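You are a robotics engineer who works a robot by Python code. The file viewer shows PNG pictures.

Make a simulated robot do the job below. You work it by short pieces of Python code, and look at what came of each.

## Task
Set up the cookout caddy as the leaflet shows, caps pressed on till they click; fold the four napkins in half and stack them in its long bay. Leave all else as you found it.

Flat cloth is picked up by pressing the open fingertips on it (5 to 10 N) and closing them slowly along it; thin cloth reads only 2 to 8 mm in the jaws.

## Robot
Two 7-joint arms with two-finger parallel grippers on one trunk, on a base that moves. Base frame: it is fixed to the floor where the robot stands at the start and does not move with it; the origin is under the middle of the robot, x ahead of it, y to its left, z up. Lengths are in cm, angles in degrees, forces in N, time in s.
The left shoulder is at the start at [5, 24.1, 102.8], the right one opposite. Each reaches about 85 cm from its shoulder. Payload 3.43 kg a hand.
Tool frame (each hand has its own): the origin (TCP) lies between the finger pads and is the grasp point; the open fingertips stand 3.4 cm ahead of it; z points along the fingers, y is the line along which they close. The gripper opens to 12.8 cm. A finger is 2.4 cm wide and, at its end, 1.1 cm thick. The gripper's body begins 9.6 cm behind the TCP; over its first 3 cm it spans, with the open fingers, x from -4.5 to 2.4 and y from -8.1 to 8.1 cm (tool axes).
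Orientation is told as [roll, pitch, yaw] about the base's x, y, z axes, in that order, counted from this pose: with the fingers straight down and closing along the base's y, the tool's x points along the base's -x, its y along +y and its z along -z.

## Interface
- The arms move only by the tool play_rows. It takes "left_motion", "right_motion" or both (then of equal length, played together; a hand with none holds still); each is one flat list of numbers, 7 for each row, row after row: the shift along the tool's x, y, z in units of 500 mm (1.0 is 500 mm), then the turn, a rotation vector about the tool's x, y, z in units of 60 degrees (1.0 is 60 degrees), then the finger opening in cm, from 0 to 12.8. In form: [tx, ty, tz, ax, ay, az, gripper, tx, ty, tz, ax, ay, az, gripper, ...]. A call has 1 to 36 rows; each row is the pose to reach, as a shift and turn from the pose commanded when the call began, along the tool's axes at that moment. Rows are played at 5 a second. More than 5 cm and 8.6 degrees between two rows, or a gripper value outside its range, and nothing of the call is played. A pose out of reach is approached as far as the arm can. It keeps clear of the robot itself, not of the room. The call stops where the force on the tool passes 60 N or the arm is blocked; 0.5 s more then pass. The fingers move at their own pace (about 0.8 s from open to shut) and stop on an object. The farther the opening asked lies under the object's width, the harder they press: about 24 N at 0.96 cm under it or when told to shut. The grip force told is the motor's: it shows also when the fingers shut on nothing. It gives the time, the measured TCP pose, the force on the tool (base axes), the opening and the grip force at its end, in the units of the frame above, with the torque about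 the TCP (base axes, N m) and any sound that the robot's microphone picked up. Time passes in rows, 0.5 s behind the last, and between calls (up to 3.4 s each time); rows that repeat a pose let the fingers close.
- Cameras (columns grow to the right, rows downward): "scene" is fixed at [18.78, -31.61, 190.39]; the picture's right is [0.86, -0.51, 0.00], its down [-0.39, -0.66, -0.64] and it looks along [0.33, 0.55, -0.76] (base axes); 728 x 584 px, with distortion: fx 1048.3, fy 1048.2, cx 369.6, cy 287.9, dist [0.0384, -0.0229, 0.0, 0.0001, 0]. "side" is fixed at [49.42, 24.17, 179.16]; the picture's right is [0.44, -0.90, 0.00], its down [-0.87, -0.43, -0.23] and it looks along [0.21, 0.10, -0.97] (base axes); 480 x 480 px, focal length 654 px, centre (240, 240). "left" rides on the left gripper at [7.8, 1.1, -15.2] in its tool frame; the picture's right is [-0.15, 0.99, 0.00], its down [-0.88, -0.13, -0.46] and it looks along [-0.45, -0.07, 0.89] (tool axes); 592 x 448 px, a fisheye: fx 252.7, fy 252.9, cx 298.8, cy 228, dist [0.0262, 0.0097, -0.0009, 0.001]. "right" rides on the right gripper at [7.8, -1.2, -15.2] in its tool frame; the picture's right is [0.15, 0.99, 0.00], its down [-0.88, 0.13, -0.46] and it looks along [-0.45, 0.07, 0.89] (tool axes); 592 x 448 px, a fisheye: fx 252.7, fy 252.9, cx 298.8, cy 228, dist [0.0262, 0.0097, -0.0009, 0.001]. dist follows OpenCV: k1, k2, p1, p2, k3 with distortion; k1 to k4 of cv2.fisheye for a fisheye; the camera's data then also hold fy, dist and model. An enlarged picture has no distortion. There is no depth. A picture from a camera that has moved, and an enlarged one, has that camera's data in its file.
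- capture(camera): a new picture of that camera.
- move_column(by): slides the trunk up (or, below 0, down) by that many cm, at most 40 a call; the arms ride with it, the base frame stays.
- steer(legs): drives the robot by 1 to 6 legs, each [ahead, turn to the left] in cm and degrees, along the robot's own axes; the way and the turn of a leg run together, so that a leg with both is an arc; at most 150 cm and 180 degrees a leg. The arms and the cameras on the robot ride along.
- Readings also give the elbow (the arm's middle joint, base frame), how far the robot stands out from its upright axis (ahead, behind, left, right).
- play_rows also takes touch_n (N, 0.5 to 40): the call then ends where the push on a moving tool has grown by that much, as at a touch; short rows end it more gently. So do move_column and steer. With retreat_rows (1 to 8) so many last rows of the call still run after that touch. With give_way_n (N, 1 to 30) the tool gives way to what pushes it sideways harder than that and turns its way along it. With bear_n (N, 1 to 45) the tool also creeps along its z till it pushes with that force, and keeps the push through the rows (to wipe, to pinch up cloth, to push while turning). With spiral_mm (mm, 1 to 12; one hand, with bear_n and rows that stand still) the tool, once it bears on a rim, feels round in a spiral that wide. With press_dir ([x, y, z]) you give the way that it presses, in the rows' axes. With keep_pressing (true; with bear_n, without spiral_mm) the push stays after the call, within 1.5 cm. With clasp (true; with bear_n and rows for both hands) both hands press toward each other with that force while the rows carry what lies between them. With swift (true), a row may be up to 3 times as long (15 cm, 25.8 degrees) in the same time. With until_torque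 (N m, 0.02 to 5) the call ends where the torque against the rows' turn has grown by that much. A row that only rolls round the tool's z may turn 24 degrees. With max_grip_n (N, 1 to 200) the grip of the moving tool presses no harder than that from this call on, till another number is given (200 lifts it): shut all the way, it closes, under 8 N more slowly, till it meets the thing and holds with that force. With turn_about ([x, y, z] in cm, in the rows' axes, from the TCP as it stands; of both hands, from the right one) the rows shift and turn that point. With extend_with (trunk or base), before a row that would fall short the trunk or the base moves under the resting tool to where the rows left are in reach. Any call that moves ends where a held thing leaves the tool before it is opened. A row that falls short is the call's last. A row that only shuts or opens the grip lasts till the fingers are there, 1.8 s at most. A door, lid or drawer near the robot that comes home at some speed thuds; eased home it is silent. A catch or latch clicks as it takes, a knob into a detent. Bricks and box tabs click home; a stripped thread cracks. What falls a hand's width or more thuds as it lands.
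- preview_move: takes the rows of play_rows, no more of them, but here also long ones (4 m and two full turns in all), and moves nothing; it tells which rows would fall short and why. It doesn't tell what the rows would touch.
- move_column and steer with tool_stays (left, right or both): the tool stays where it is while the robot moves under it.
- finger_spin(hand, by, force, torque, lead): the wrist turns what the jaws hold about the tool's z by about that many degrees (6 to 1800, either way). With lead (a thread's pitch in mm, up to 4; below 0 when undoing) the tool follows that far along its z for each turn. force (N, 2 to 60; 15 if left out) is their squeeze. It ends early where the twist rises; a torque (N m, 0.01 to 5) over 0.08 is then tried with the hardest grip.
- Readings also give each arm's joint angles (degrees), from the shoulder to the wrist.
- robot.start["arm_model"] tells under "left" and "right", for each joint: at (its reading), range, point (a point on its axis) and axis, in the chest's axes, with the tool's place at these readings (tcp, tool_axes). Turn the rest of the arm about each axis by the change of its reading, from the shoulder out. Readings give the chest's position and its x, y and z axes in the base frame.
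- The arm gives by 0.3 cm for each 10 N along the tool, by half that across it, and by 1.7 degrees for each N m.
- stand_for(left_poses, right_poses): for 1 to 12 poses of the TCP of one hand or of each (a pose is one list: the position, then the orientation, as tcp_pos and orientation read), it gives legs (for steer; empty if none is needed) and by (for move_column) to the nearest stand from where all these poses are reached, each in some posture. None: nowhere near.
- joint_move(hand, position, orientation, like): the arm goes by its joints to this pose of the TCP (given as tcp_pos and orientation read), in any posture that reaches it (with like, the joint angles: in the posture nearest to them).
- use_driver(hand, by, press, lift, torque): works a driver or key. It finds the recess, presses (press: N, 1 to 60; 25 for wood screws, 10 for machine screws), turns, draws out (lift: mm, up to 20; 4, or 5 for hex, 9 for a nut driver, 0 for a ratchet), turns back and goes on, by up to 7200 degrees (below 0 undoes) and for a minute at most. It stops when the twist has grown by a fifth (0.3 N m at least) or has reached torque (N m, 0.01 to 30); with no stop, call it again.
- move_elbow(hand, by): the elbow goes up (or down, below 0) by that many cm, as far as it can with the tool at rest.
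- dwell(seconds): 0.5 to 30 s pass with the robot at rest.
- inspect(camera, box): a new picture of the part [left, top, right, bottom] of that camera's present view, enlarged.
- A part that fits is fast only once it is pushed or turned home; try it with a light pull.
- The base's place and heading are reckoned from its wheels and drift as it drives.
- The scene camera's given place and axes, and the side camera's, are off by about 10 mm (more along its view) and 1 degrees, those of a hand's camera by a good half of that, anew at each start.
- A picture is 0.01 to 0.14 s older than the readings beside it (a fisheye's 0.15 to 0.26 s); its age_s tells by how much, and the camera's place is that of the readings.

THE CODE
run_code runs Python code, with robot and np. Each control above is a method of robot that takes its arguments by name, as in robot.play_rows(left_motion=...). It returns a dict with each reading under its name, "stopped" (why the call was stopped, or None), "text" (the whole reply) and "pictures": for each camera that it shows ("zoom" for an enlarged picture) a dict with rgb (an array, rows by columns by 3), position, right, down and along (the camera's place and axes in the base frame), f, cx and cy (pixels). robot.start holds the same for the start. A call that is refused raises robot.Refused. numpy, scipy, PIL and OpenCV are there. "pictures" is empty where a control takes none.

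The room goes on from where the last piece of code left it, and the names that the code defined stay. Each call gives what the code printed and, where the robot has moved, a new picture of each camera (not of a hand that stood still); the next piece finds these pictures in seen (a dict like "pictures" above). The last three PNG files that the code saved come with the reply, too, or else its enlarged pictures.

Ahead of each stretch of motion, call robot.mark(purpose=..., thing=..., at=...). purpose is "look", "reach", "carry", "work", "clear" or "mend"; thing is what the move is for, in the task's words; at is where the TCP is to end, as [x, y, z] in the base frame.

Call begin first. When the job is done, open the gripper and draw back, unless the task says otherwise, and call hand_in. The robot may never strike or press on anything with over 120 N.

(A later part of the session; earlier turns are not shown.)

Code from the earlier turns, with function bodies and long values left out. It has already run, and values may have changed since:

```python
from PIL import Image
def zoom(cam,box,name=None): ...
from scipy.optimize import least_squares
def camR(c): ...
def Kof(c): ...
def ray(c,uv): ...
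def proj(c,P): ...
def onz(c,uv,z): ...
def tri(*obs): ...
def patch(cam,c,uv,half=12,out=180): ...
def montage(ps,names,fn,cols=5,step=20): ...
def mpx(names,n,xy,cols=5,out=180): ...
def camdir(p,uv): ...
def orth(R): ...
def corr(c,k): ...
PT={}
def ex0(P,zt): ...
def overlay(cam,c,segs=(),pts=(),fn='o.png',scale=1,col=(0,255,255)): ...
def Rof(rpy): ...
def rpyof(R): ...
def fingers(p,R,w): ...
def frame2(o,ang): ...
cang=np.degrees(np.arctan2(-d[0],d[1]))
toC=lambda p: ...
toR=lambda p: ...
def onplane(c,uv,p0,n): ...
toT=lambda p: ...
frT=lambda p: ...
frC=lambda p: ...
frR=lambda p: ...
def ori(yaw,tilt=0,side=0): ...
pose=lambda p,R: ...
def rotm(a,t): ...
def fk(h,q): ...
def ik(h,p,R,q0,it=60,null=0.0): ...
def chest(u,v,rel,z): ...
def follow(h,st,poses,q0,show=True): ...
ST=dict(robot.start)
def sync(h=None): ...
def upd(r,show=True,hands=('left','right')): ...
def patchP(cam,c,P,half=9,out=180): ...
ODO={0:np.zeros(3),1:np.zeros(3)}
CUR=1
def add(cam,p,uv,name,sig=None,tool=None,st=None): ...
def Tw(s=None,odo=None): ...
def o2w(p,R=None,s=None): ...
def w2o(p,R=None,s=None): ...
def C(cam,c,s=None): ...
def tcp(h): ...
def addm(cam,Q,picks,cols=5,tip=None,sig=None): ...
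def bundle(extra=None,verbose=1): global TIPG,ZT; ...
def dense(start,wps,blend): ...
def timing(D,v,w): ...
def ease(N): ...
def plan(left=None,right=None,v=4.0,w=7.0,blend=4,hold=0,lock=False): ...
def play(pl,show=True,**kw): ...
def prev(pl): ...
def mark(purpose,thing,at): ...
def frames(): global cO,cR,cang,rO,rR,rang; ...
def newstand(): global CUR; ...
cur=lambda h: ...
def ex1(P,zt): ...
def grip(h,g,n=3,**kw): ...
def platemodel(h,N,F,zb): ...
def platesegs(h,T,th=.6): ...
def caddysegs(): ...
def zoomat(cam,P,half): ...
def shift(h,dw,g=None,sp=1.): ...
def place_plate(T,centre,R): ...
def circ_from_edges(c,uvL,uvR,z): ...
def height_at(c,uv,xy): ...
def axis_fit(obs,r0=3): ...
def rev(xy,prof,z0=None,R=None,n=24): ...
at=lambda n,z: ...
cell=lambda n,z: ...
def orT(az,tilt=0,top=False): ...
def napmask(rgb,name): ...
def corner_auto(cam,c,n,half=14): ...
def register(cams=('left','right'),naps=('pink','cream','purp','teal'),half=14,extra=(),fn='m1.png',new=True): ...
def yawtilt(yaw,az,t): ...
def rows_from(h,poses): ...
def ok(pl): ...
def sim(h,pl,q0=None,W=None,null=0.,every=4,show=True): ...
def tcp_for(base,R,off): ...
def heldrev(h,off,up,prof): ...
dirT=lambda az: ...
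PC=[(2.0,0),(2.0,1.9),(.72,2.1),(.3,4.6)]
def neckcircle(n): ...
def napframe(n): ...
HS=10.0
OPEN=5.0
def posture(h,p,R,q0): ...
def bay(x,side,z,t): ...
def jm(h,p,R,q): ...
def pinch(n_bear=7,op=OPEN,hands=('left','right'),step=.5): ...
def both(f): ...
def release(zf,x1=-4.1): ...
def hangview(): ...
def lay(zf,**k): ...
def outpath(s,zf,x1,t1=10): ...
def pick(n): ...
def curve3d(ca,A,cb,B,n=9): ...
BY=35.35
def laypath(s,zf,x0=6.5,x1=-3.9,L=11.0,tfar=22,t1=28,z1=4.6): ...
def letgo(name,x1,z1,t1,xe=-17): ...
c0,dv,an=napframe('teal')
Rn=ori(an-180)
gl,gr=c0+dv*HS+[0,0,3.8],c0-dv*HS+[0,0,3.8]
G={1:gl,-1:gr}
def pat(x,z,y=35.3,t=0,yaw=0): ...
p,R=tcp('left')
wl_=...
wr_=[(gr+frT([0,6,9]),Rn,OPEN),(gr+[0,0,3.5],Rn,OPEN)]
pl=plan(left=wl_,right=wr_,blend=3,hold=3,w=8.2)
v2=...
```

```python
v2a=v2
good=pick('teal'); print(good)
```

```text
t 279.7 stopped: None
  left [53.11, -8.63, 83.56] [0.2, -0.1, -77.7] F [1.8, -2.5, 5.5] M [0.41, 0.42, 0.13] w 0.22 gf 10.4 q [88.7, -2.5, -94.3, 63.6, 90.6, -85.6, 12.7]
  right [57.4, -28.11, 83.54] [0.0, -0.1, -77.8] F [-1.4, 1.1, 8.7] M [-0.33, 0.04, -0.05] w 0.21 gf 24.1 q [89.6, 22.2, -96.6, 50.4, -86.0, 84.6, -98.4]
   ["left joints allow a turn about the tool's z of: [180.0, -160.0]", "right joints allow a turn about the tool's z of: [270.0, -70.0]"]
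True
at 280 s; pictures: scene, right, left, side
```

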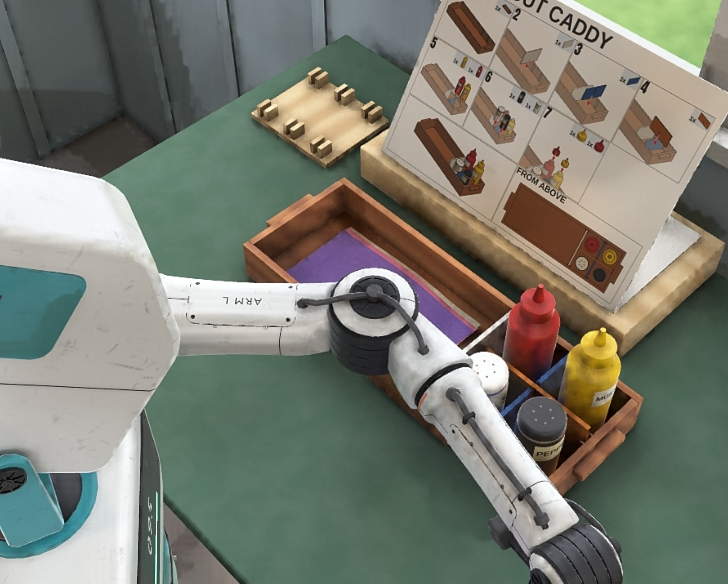

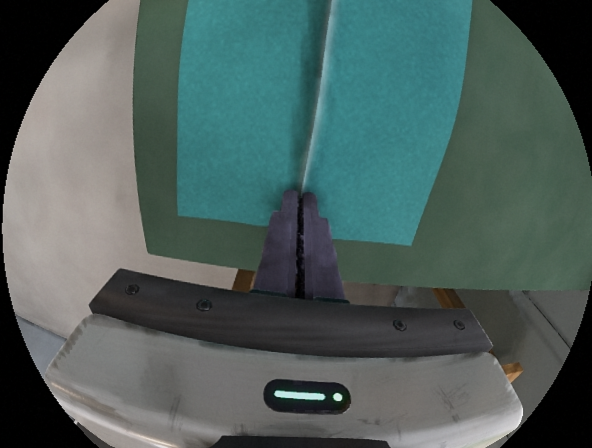

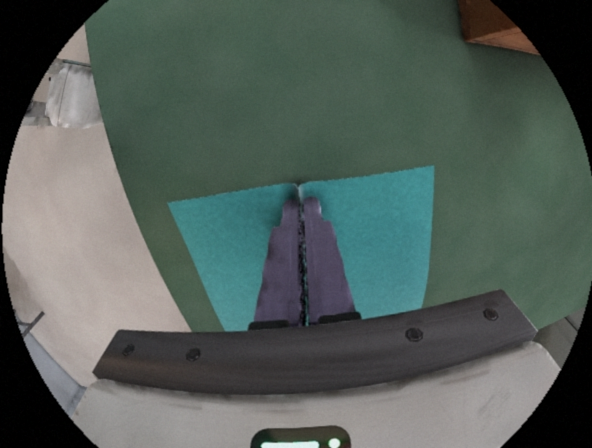

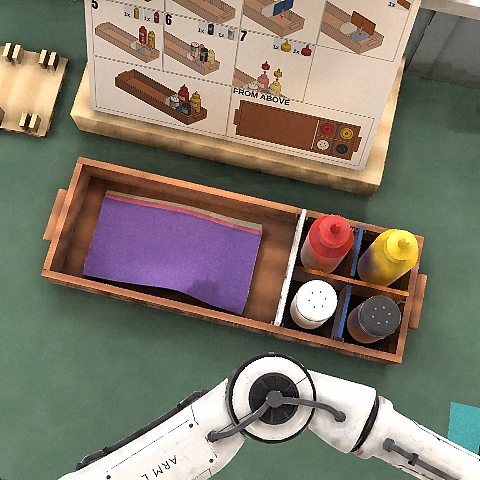

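```python
TURN=44.0; bpos=o2w([*ST['chest position'][:2],0])
cE=bpos+rotm([0,0,1],np.radians(-TURN))@(frT([50,28.5,0])-bpos); cE[2]=ZT
def pair(s,f,z):
    Rz=rotm([0,0,1],np.radians(-TURN*f)); return (c0+(cE-c0)*f+Rz@dv*HS*s+[0,0,z],Rz@Rn,0)
wp=both(lambda s:[(G[s]+[0,0,3],Rn,0,.6),pair(s,0.03,17),pair(s,.3,23),pair(s,.65,23.2),pair(s,1,23.2)])
pl=plan(**wp,v=3,w=5.5,blend=3,lock=True)
print([round(float(np.linalg.norm(a[0]-b[0])),2) for a,b in zip(pl['left'],pl['right'])])
if ok(pl):
    mark('carry','teal napkin',frC([0,BY,6])); r=play(pl)
    if not r['stopped']:
        r=upd(robot.steer(legs=[[0,TURN]])); sync(); print(r['robot x, y, heading'],toT(o2w(r['chest position']))); newstand()
        overlay('left',cur('left'),caddysegs(),fn='o1.png',scale=1.5);overlay('right',cur('right'),caddysegs(),fn='o2.png',scale=1.5)
```

```text
[19.95, 19.97, 19.99, 20.0, 20.0, 20.0, 19.96, 19.89, 19.92, 20.02, 19.86, 19.82, 19.88, 19.95, 19.85, 19.82, 19.87, 19.95, 20.0]
rows 19 | every row is in reach
t 283.9 stopped: None
  left [53.32, 17.69, 102.86] [-0.4, -0.1, -121.5] F [-1.1, -3.6, 1.2] M [0.27, -0.17, 0.09] w 0.22 gf 10.5 q [108.8, 44.6, -81.6, 109.5, 110.9, -105.4, -28.5]
  right [42.74, 0.63, 102.87] [-0.2, 0.1, -121.1] F [1.4, 1.0, -1.5] M [0.07, -0.09, 0.17] w 0.21 gf 24.3 q [115.6, 16.8, -87.9, 100.4, -63.9, 94.6, 2.0]
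   ["left joints allow a turn about the tool's z of: [140.0, -210.0]", "right joints allow a turn about the tool's z of: [220.0, -180.0]"]
t 286.6 stopped: None
  left [41.0, 47.21, 102.86] [-0.4, -0.1, -78.0] F [2.4, -2.4, -0.2] M [-0.01, 0.41, 0.03] w 0.22 gf 10.4 q [108.7, 44.5, -81.6, 109.5, 110.9, -105.5, -28.3]
  right [45.15, 27.53, 102.86] [-0.2, 0.1, -77.7] F [-0.4, 2.6, -0.6] M [-0.23, 0.03, -0.03] w 0.21 gf 23.9 q [115.5, 16.9, -87.9, 100.4, -64.0, 94.6, 1.9]
[10.03, 17.07, 19.4] [ 13.48  15.21 110.03]
at 287 s; pictures: scene, right, left, side, o1.png, o2.png
```

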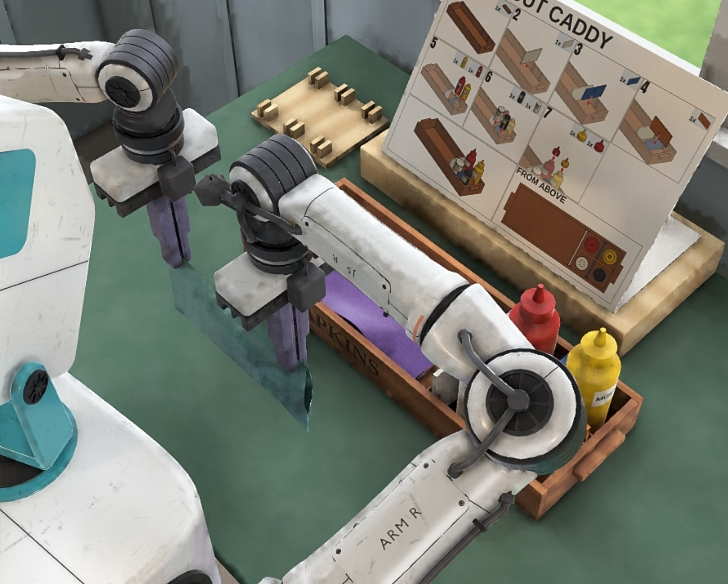

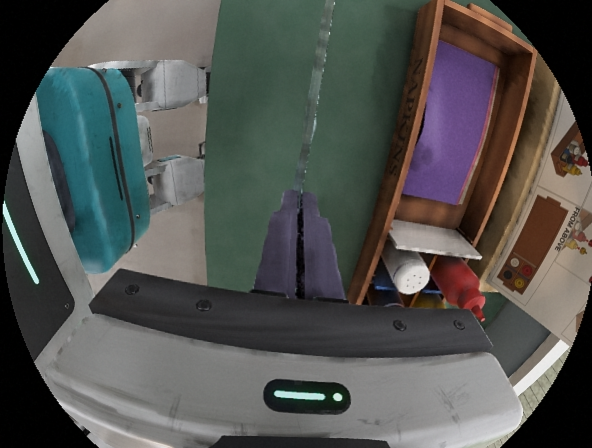

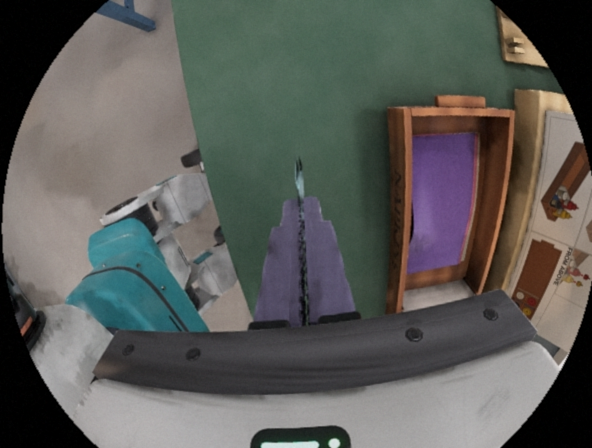

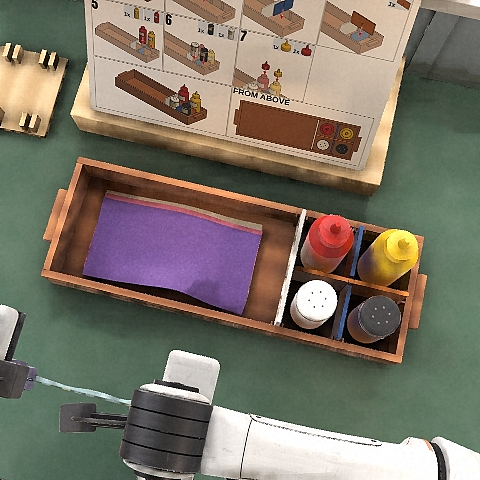

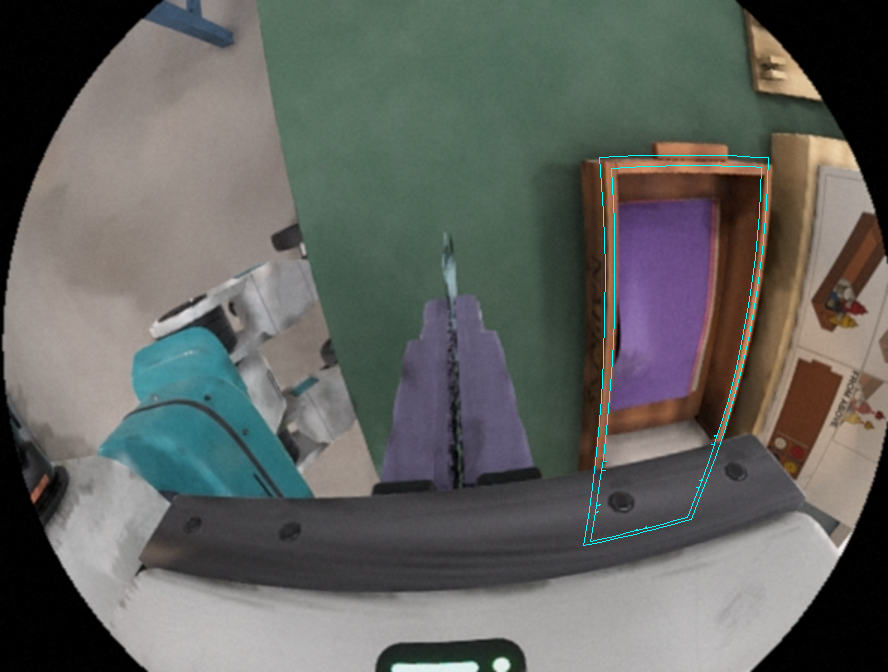

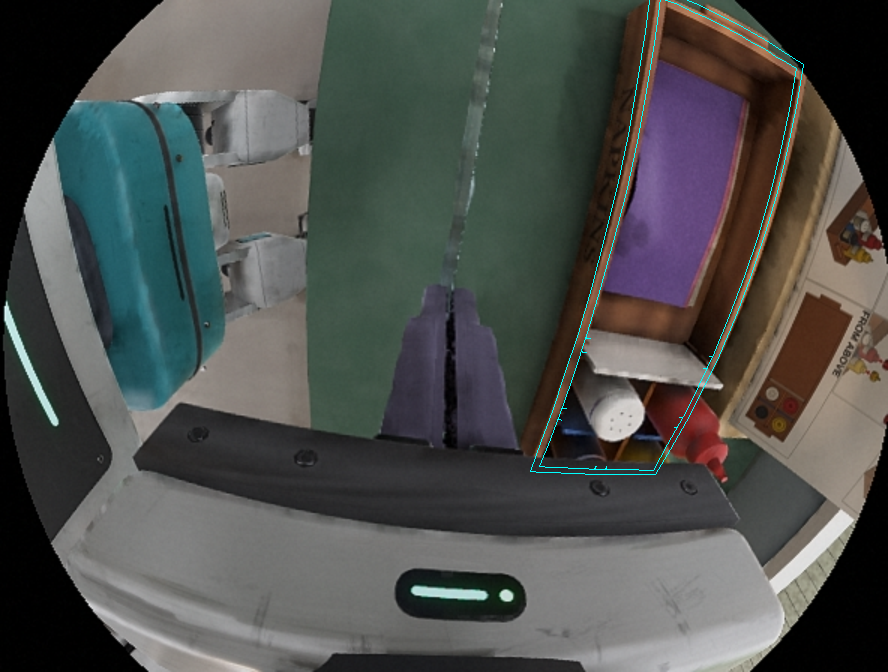

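```python
ODO[CUR]=ODO[CUR]+[0,0,np.radians(.4)]
pl=plan(**both(lambda s:[(*bay(3.0,s,19.8,20),0)]),v=3,hold=4,lock=True)
if ok(pl):
    r=play(pl); sync(); print([toT(o2w(ST[h+'_elbow'])) for h in('left','right')]); HV=hangview()
    cl_=cur('left'); QD={n:patchP('left',cl_,PT[n],12) for n in('cFL','cNL')}
    montage(list(QD.values()),list(QD),'m1.png')
    overlay('scene',HV['scene'],fn='z1.png'); overlay('left',HV['left'],caddysegs(),fn='z2.png')
```

```text
rows 15 | every row is in reach
t 290.0 stopped: None
  left [64.56, 52.44, 102.82] [19.9, 0.0, -77.5] F [2.3, -0.2, 0.9] M [-0.28, 0.38, -0.15] w 0.22 gf 10.4 q [103.6, 24.9, -84.6, 67.9, 85.4, -88.9, -53.6]
  right [68.91, 32.89, 102.84] [19.7, 0.1, -77.4] F [-0.6, 1.7, -1.5] M [-0.37, 0.06, -0.05] w 0.21 gf 24.2 q [110.6, 8.2, -95.9, 62.6, -87.7, 87.1, -29.5]
   ["left joints allow a turn about the tool's z of: [110.0, -220.0]", "right joints allow a turn about the tool's z of: [200.0, -140.0]"]
[array([ 41.86,  54.42, 117.1 ]), array([ 50.61,  -6.94, 120.8 ])]
left tips [ 2.98 45.36 19.79]
right tips [ 2.94 25.34 19.81]
at 290 s; pictures: scene, right, left, side, m1.png, z1.png, z2.png
```

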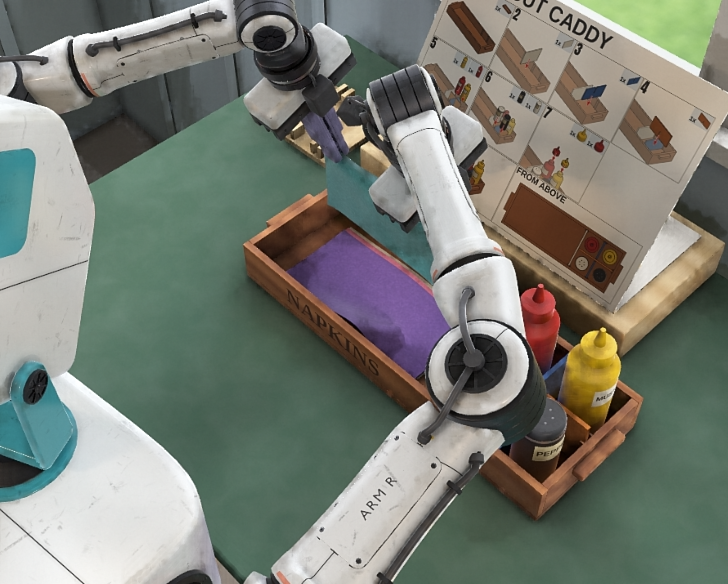

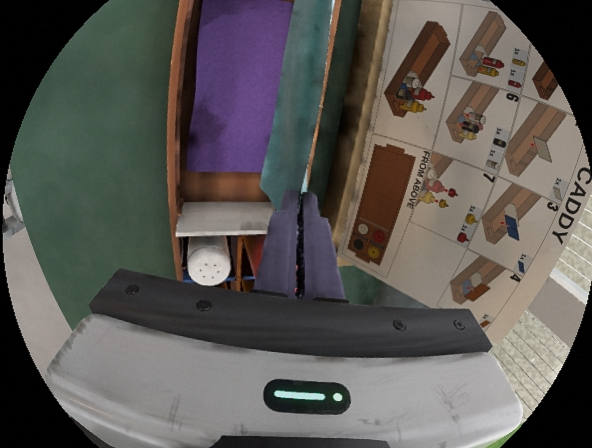

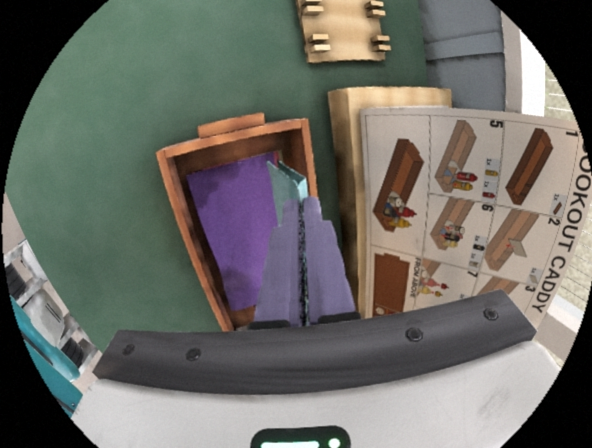

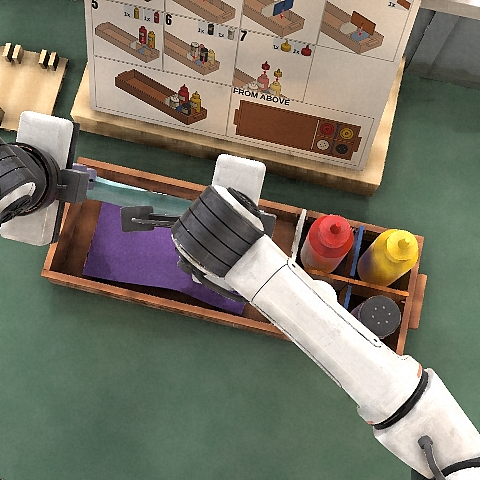

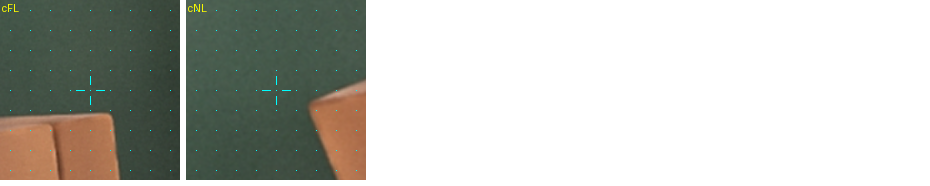

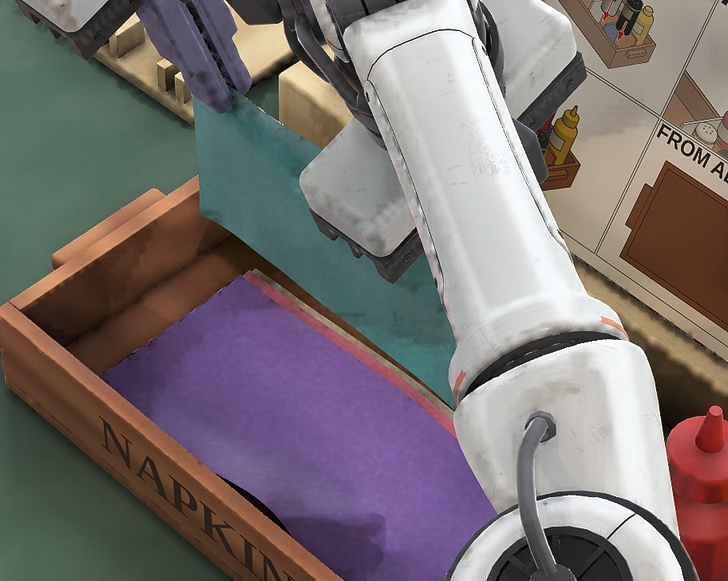

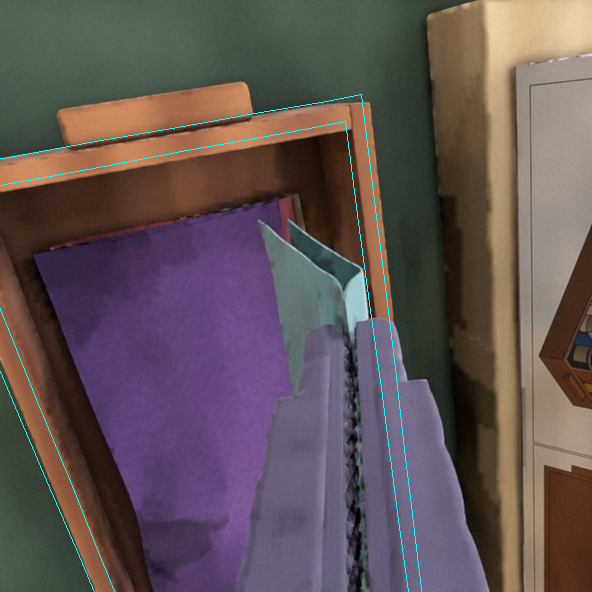

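```python
x00=ODO[CUR].copy()
def f(x):
    ODO[CUR]=x; out=[(x[:2]-x00[:2])/.2]
    for n,q in(('cFL',(112,114)),('cNL',(122,103))):
        o,d=ray(C('left',QD[n]),q); e=PT[n]-o; out.append(np.cross(e/np.linalg.norm(e),d)/.002)
    return np.concatenate(out)
s=least_squares(f,x00,x_scale=[1,1,.02]); print(f(s.x),s.x[:2],np.degrees(s.x[2]))
for h in('left','right'):
    p,R=tcp(h); print(h,toC(p+R[:,2]*3.4))
a,b=C('scene',HV['scene']),C('left',HV['left'])
pl_,e=tri((a,(200,213)),(b,(259,220))); print('near layer, left corner',toC(pl_),e)
V2=C('side',v2a); print('purple corners',[toC(onz(V2,uv,ZT+2.2)) for uv in((97,101),(439,185),(397,358),(49,271))])
overlay('right',HV['right'],caddysegs(),fn='o0.png')
BY=35.15
def laypath(s,zf,x0=6.2,x1=-4.8,L=11.0,tfar=22,t1=11):
    return [(*bay(x0,s,zf+L+4.0,tfar),0),(*bay(x0,s,zf+L+.4,tfar),0,.8),(*bay(x0-1.3,s,zf+L-.5,tfar-1),0,.5),(*bay(x0-3.2,s,zf+L-2.0,tfar-3),0,.5),(*bay(-.4,s,zf+L*.52,16),0,.5),(*bay(x1+1.7,s,zf+2.7,t1+2),0,.5),(*bay(x1,s,zf+1.0,t1),0,.4)]
if abs(toC(pl_)[2]-8.7)<.6: lay(2.2,L=float(19.8-toC(pl_)[2]),x1=-4.8,t1=11)
```

```text
[-0.34 -0.64 -0.17 -0.28 -0.08  0.36  0.14 -0.09] [-0.12  0.5 ] 0.4149175157899216
left [ 2.72 45.68 19.79]
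right [ 2.82 25.66 19.81]
near layer, left corner [ 2.8  48.18  8.55] [0.01, 0.01]
purple corners [array([ 5.33, 47.74,  2.2 ]), array([ 5.1 , 22.99,  2.2 ]), array([-7.26, 22.99,  2.2 ]), array([-7.1 , 47.48,  2.2 ])]
rows 25 | every row is in reach
t 295.4 stopped: None
  left [57.84, 50.43, 86.35] [11.3, 0.0, -77.5] F [1.9, -1.3, 0.3] M [0.09, 0.2, 0.02] w 0.22 gf 10.3 q [90.0, 33.0, -91.1, 86.6, 81.7, -81.3, -42.4]
  right [62.17, 30.93, 86.36] [11.5, -0.3, -77.8] F [0.0, 0.3, 1.8] M [0.12, 0.11, 0.13] w 0.21 gf 23.7 q [98.5, 13.8, -103.1, 81.7, -91.5, 77.4, -14.7]
   ["left joints allow a turn about the tool's z of: [130.0, -220.0]", "right joints allow a turn about the tool's z of: [180.0, -150.0]"]
left tips [-4.76 45.14  3.18]
right tips [-4.65 25.14  3.2 ]
at 295 s; pictures: scene, right, left, side, z2.png, z3.png, z1.png
```

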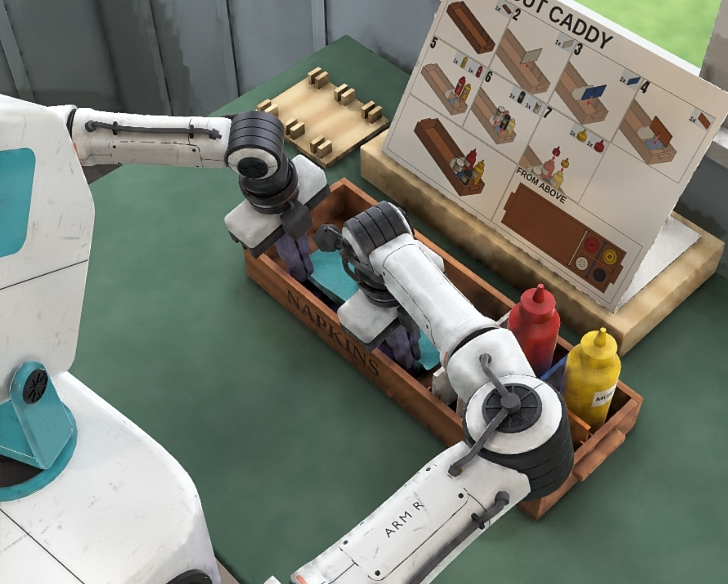

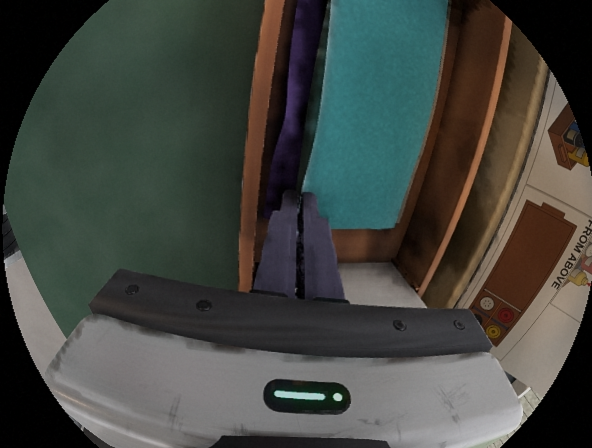

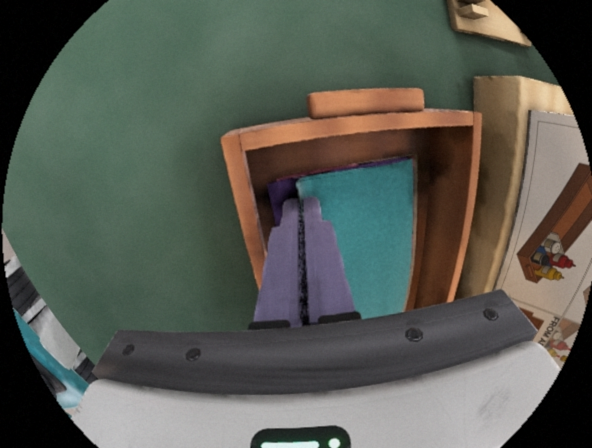

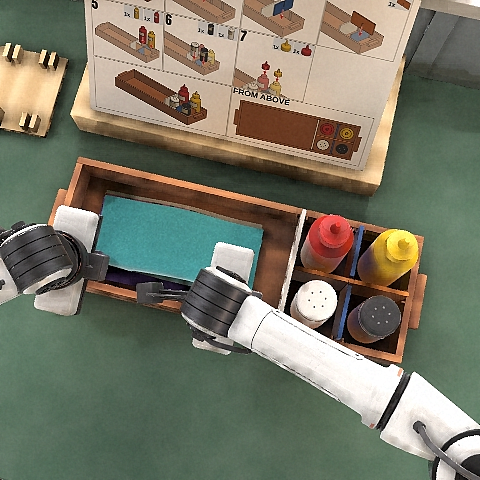

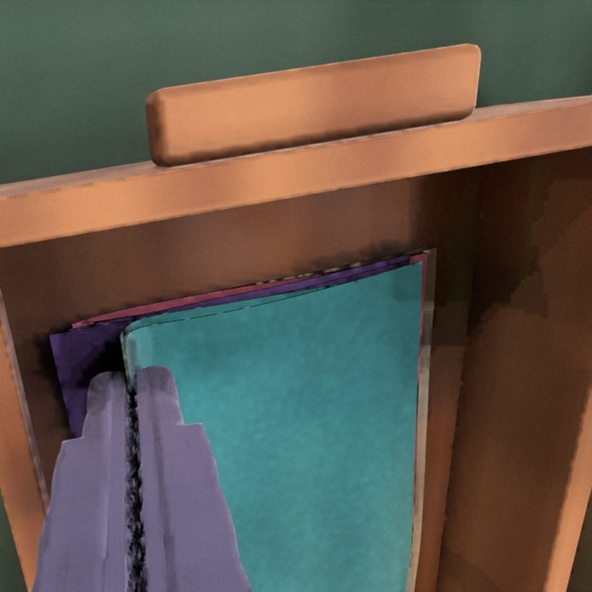

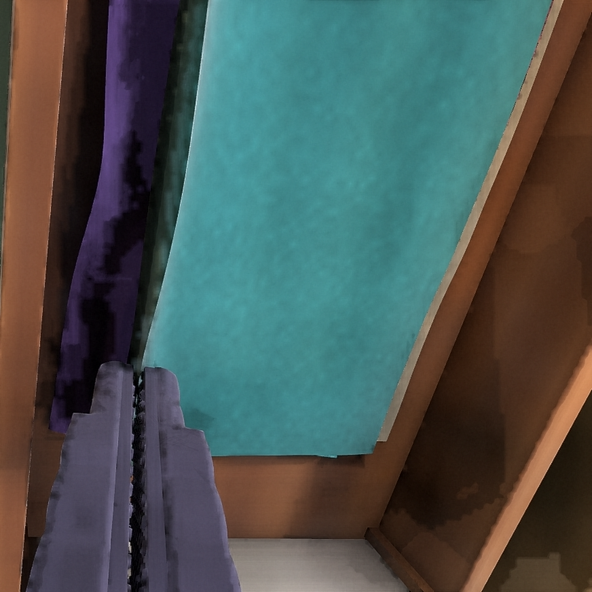

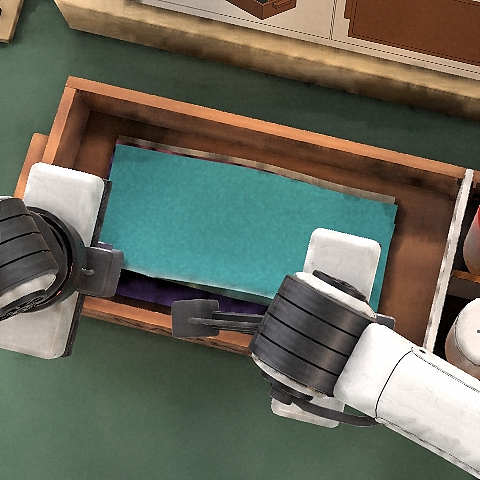

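```python
mark('work','teal napkin',frC([-5.5,BY,6.4]))
pl=plan(**both(lambda s:[(*bay(-5.55,s,3.05,5),0)]),v=.5,w=3,hold=1,lock=True); r=play(pl)
for h,fn in(('left','z2.png'),('right','z3.png')):
    p,R=tcp(h); print(h,'tips',toC(p+R[:,2]*3.4)); Image.fromarray(zoomat(h,frC([0,BY+(11 if h=='left' else -10),2]),80)['rgb']).save(fn)
mark('clear','teal napkin',frC([-17,BY,17]))
play(plan(**both(lambda s:[(*bay(-5.25,s,3.1,5),1.3)]),hold=3,lock=True),show=False)
pl=plan(**both(lambda s:[(*bay(-5.0,s,6,5),1.4,.35),(*bay(-5,s,10.5,4),1.6,.7),(*bay(-17,s,15,0),4.0)]),v=3,blend=2,lock=True,hold=3)
if ok(pl): play(pl)
Image.fromarray(zoomat('side',frC([-1,BY,2]),110)['rgb']).save('z1.png')
```

```text
t 296.3 stopped: None
  left [57.44, 50.28, 86.26] [5.2, 0.2, -77.6] F [1.6, -1.4, -0.7] M [0.02, 0.16, -0.05] w 0.22 gf 10.2 q [90.3, 30.0, -91.7, 80.4, 86.8, -84.9, -46.1]
  right [61.86, 30.78, 86.19] [5.3, 0.1, -77.8] F [0.1, 0.8, 0.1] M [-0.28, -0.09, 0.12] w 0.21 gf 24.2 q [96.6, 12.9, -101.3, 76.2, -86.4, 80.1, -20.3]
   ["left joints allow a turn about the tool's z of: [120.0, -220.0]", "right joints allow a turn about the tool's z of: [190.0, -150.0]"]
left tips [-5.54 45.08  3.04]
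right tips [-5.34 25.08  2.97]
rows 15 | every row is in reach
t 300.4 stopped: None
  left [46.53, 47.95, 98.25] [0.1, 0.3, -77.5] F [0.1, -1.1, -1.5] M [0.11, -0.03, 0.0] w 4.12 gf 0.0 q [102.3, 39.7, -84.3, 101.2, 101.8, -101.5, -33.6]
  right [50.81, 28.5, 98.16] [0.4, -0.1, -77.7] F [1.4, 0.0, -1.7] M [0.05, 0.05, -0.12] w 3.91 gf 0.1 q [109.4, 17.0, -92.2, 94.2, -71.7, 92.3, -6.0]
   ["left joints allow a turn about the tool's z of: [140.0, -210.0]", "right joints allow a turn about the tool's z of: [210.0, -170.0]"]
at 300 s; pictures: scene, right, left, side, z2.png, z3.png, z1.png
```

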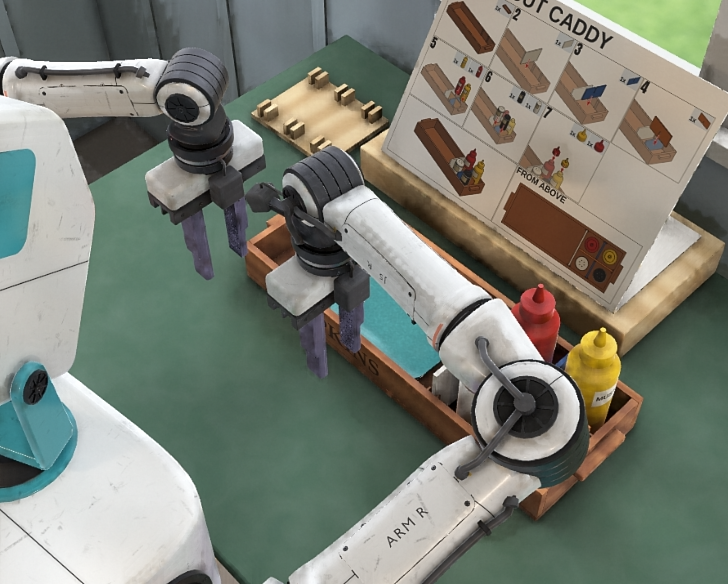

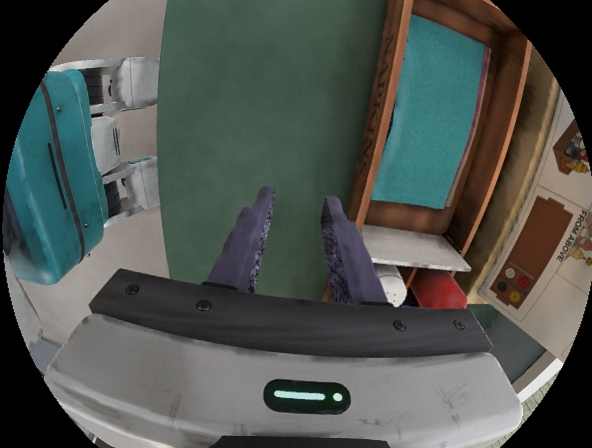

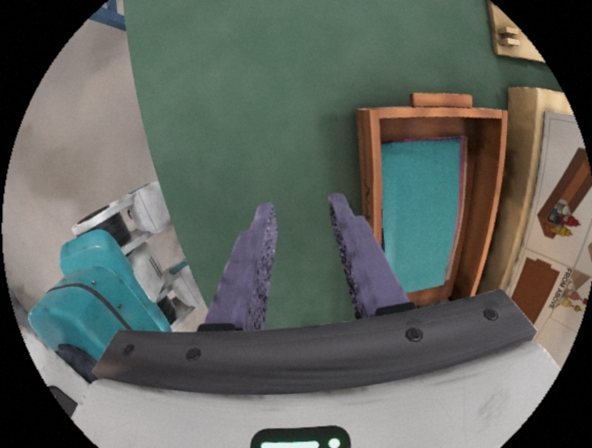

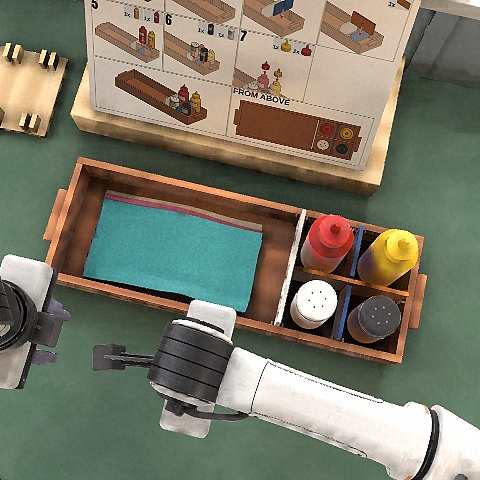

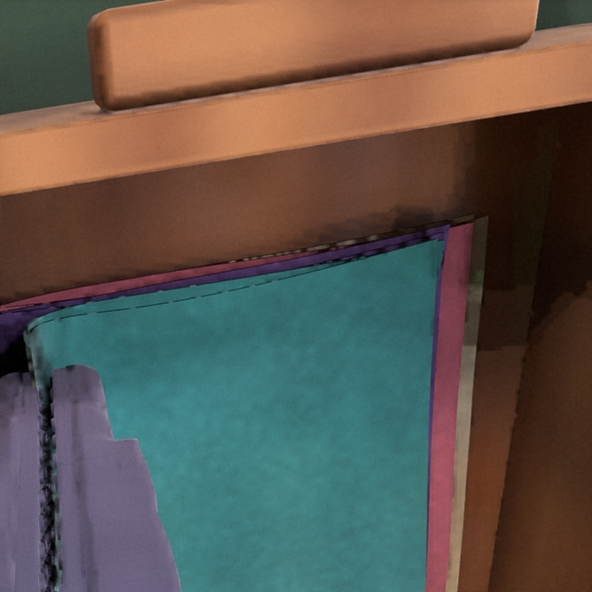

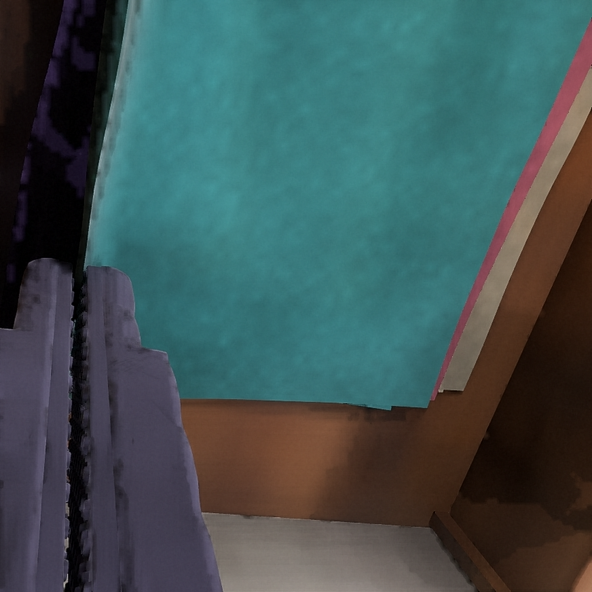

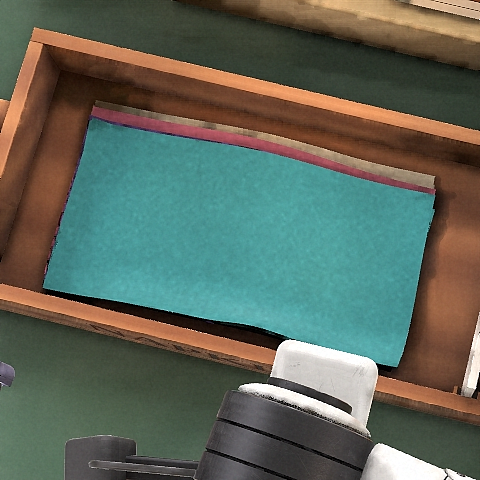

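```python
u1=zoomat('side',frC([-4,BY,3]),100); u2=zoomat('right',frC([-3,32,3]),85); u3=zoomat('left',frC([-3,38,3]),85)
for w,fn in((u1,'z1.png'),(u2,'z2.png'),(u3,'z3.png')): Image.fromarray(w['rgb']).save(fn)
```

```text
at 300 s; pictures: z1.png, z2.png, z3.png
```

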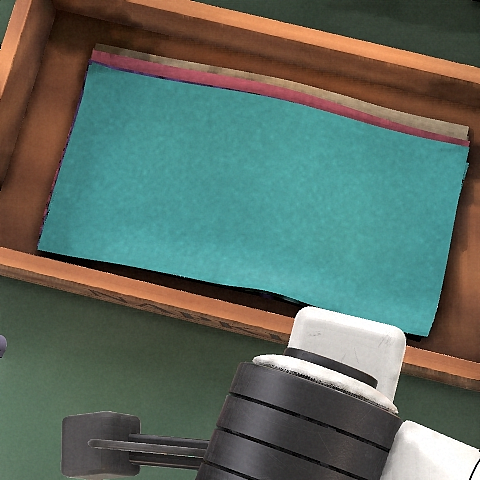

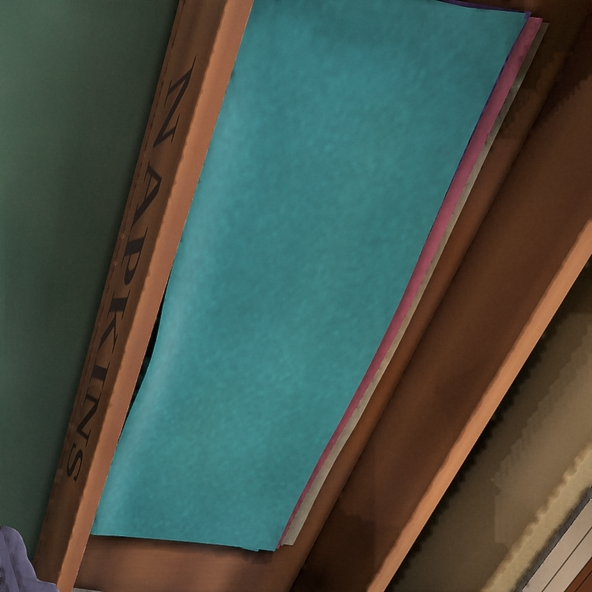

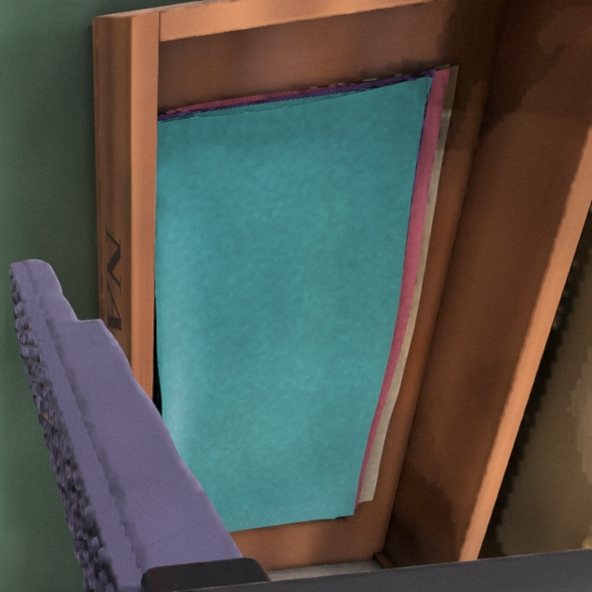

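```python
U1,U2,U3=C('side',u1),C('right',u2),C('left',u3)
print('free corners',[ (toC(p),e) for p,e in(tri((U1,(90,63)),(U3,(430,77)),(U2,(526,13))),tri((U1,(467,147)),(U3,(355,515)),(U2,(278,549))),tri((U1,(468,163)),(U3,(337,519)),(U2,(259,552))))])
print(curve3d(U2,[(172,275),(160,315),(148,365),(125,420)],U1,[(38,249),(120,268),(200,282),(260,289),(300,302),(400,329),(430,336)],5))
print('crease ends at z 3.5',toC(onz(U1,(38,249),ZT+3.5)),toC(onz(U1,(430,336),ZT+3.5)))
overlay('side',zoomat('side',frC([0,9,10]),80),rev(PT['musneck'],PC,PT['musneck'][2]-1.4)+rev(PT['ketneck'],PC,PT['ketneck'][2]-1.4)+caddysegs(),fn='o1.png')
Image.fromarray(zoomat('scene',frC([-3,27,3]),55)['rgb']).save('z2.png')
```

```text
free corners [(array([ 5.08, 47.64,  2.04]), [0.05, 0.04, 0.06]), (array([ 5.34, 23.  ,  2.38]), [0.04, 0.05, 0.07]), (array([ 4.38, 22.65,  2.23]), [0.05, 0.06, 0.1])]
[[-7.09 36.05  4.15]
 [-6.8  34.54  3.38]
 [-6.63 32.85  3.25]
 [-6.8  31.09  3.55]
 [-6.8  29.18  2.96]]
crease ends at z 3.5 [-7.47 47.    3.5 ] [-6.98 22.44  3.5 ]
at 300 s; pictures: o1.png, z2.png
```

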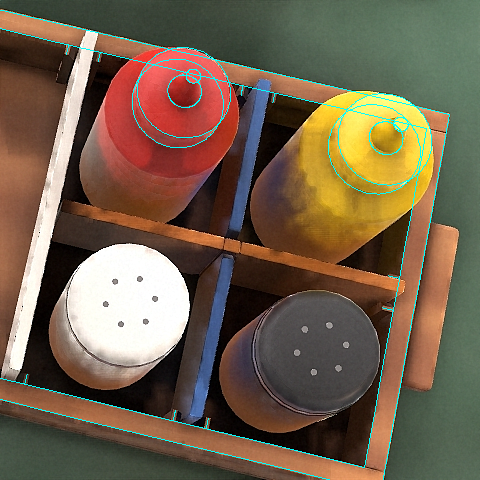

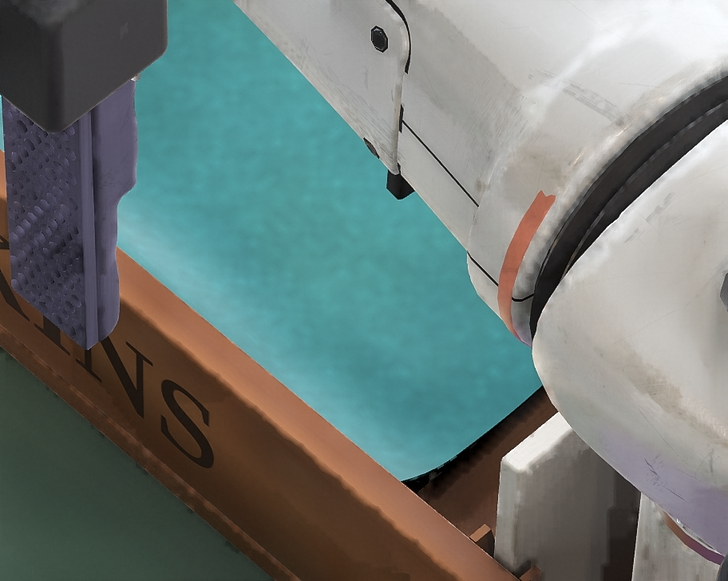

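```python
Rf=ori(cang-90)
pl=plan(left=[(frT([46,48,ZT+23]),Rf,12.8)],right=[(frT([47,6,ZT+23]),Rf,12.8)],v=3.5,hold=3)
if ok(pl):
    mark('clear','cookout caddy',frT([47,6,ZT+23])); play(pl)
overlay('scene',zoomat('scene',frC([0,26,5]),175),caddysegs(),fn='o1.png')
Image.fromarray(zoomat('side',frC([0,26,5]),205)['rgb']).save('z2.png')
```

```text
rows 10 | every row is in reach
t 302.5 stopped: None
  left [35.38, 55.74, 102.79] [-0.1, -0.1, -77.5] F [0.4, -1.9, -0.2] M [0.15, -0.07, -0.01] w 12.8 gf 0.1 q [108.3, 62.7, -79.2, 115.6, 110.4, -110.2, -39.3]
  right [44.81, 14.9, 102.72] [0.6, -0.2, -77.7] F [2.3, 0.7, -0.5] M [-0.27, 0.42, 0.04] w 12.8 gf 0.0 q [116.6, 40.2, -84.9, 121.7, -61.4, 97.9, 1.2]
   ["left joints allow a turn about the tool's z of: [130.0, -210.0]", "right joints allow a turn about the tool's z of: [210.0, -180.0]"]
at 303 s; pictures: scene, right, left, side, o1.png, z2.png
```

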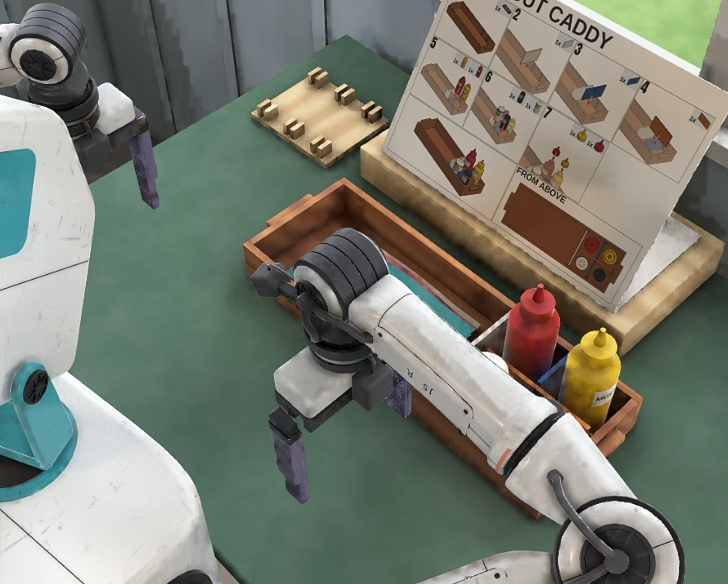

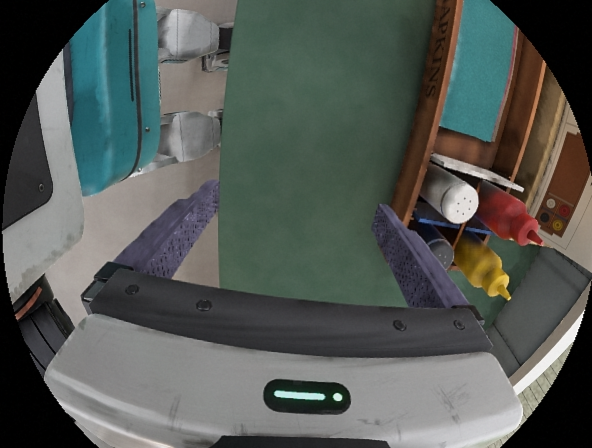

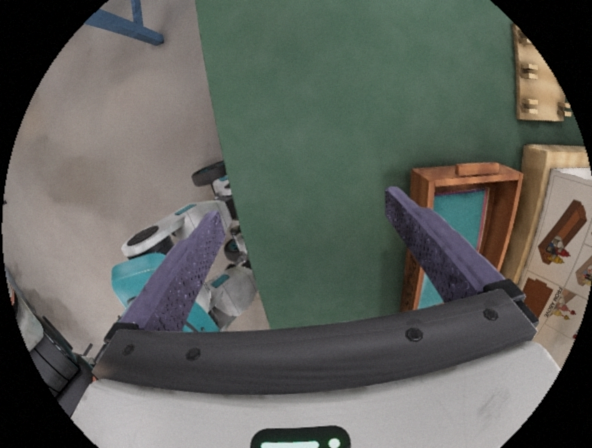

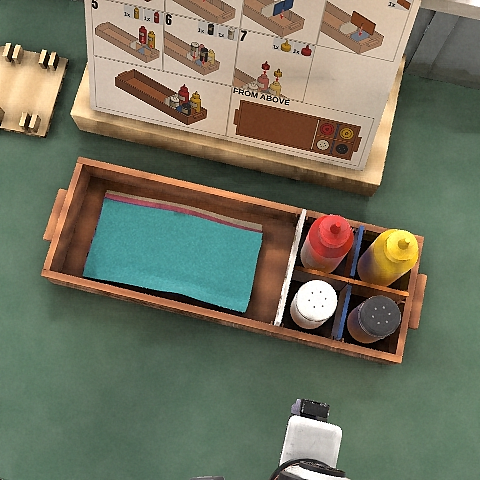

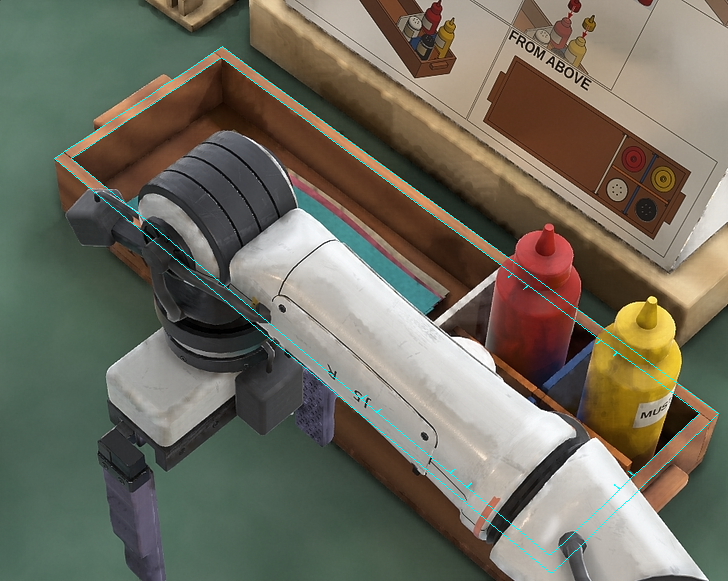

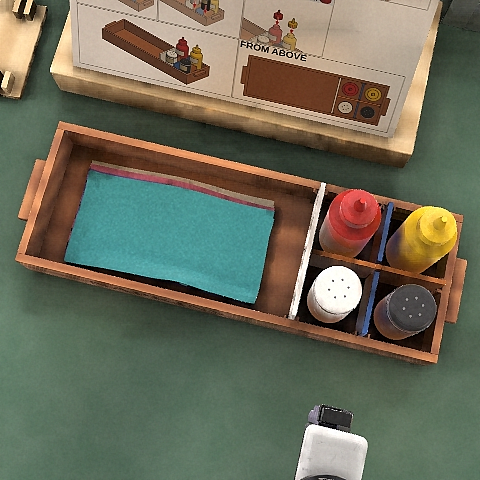

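Request:
hand_in()

```text
Handed in.
```

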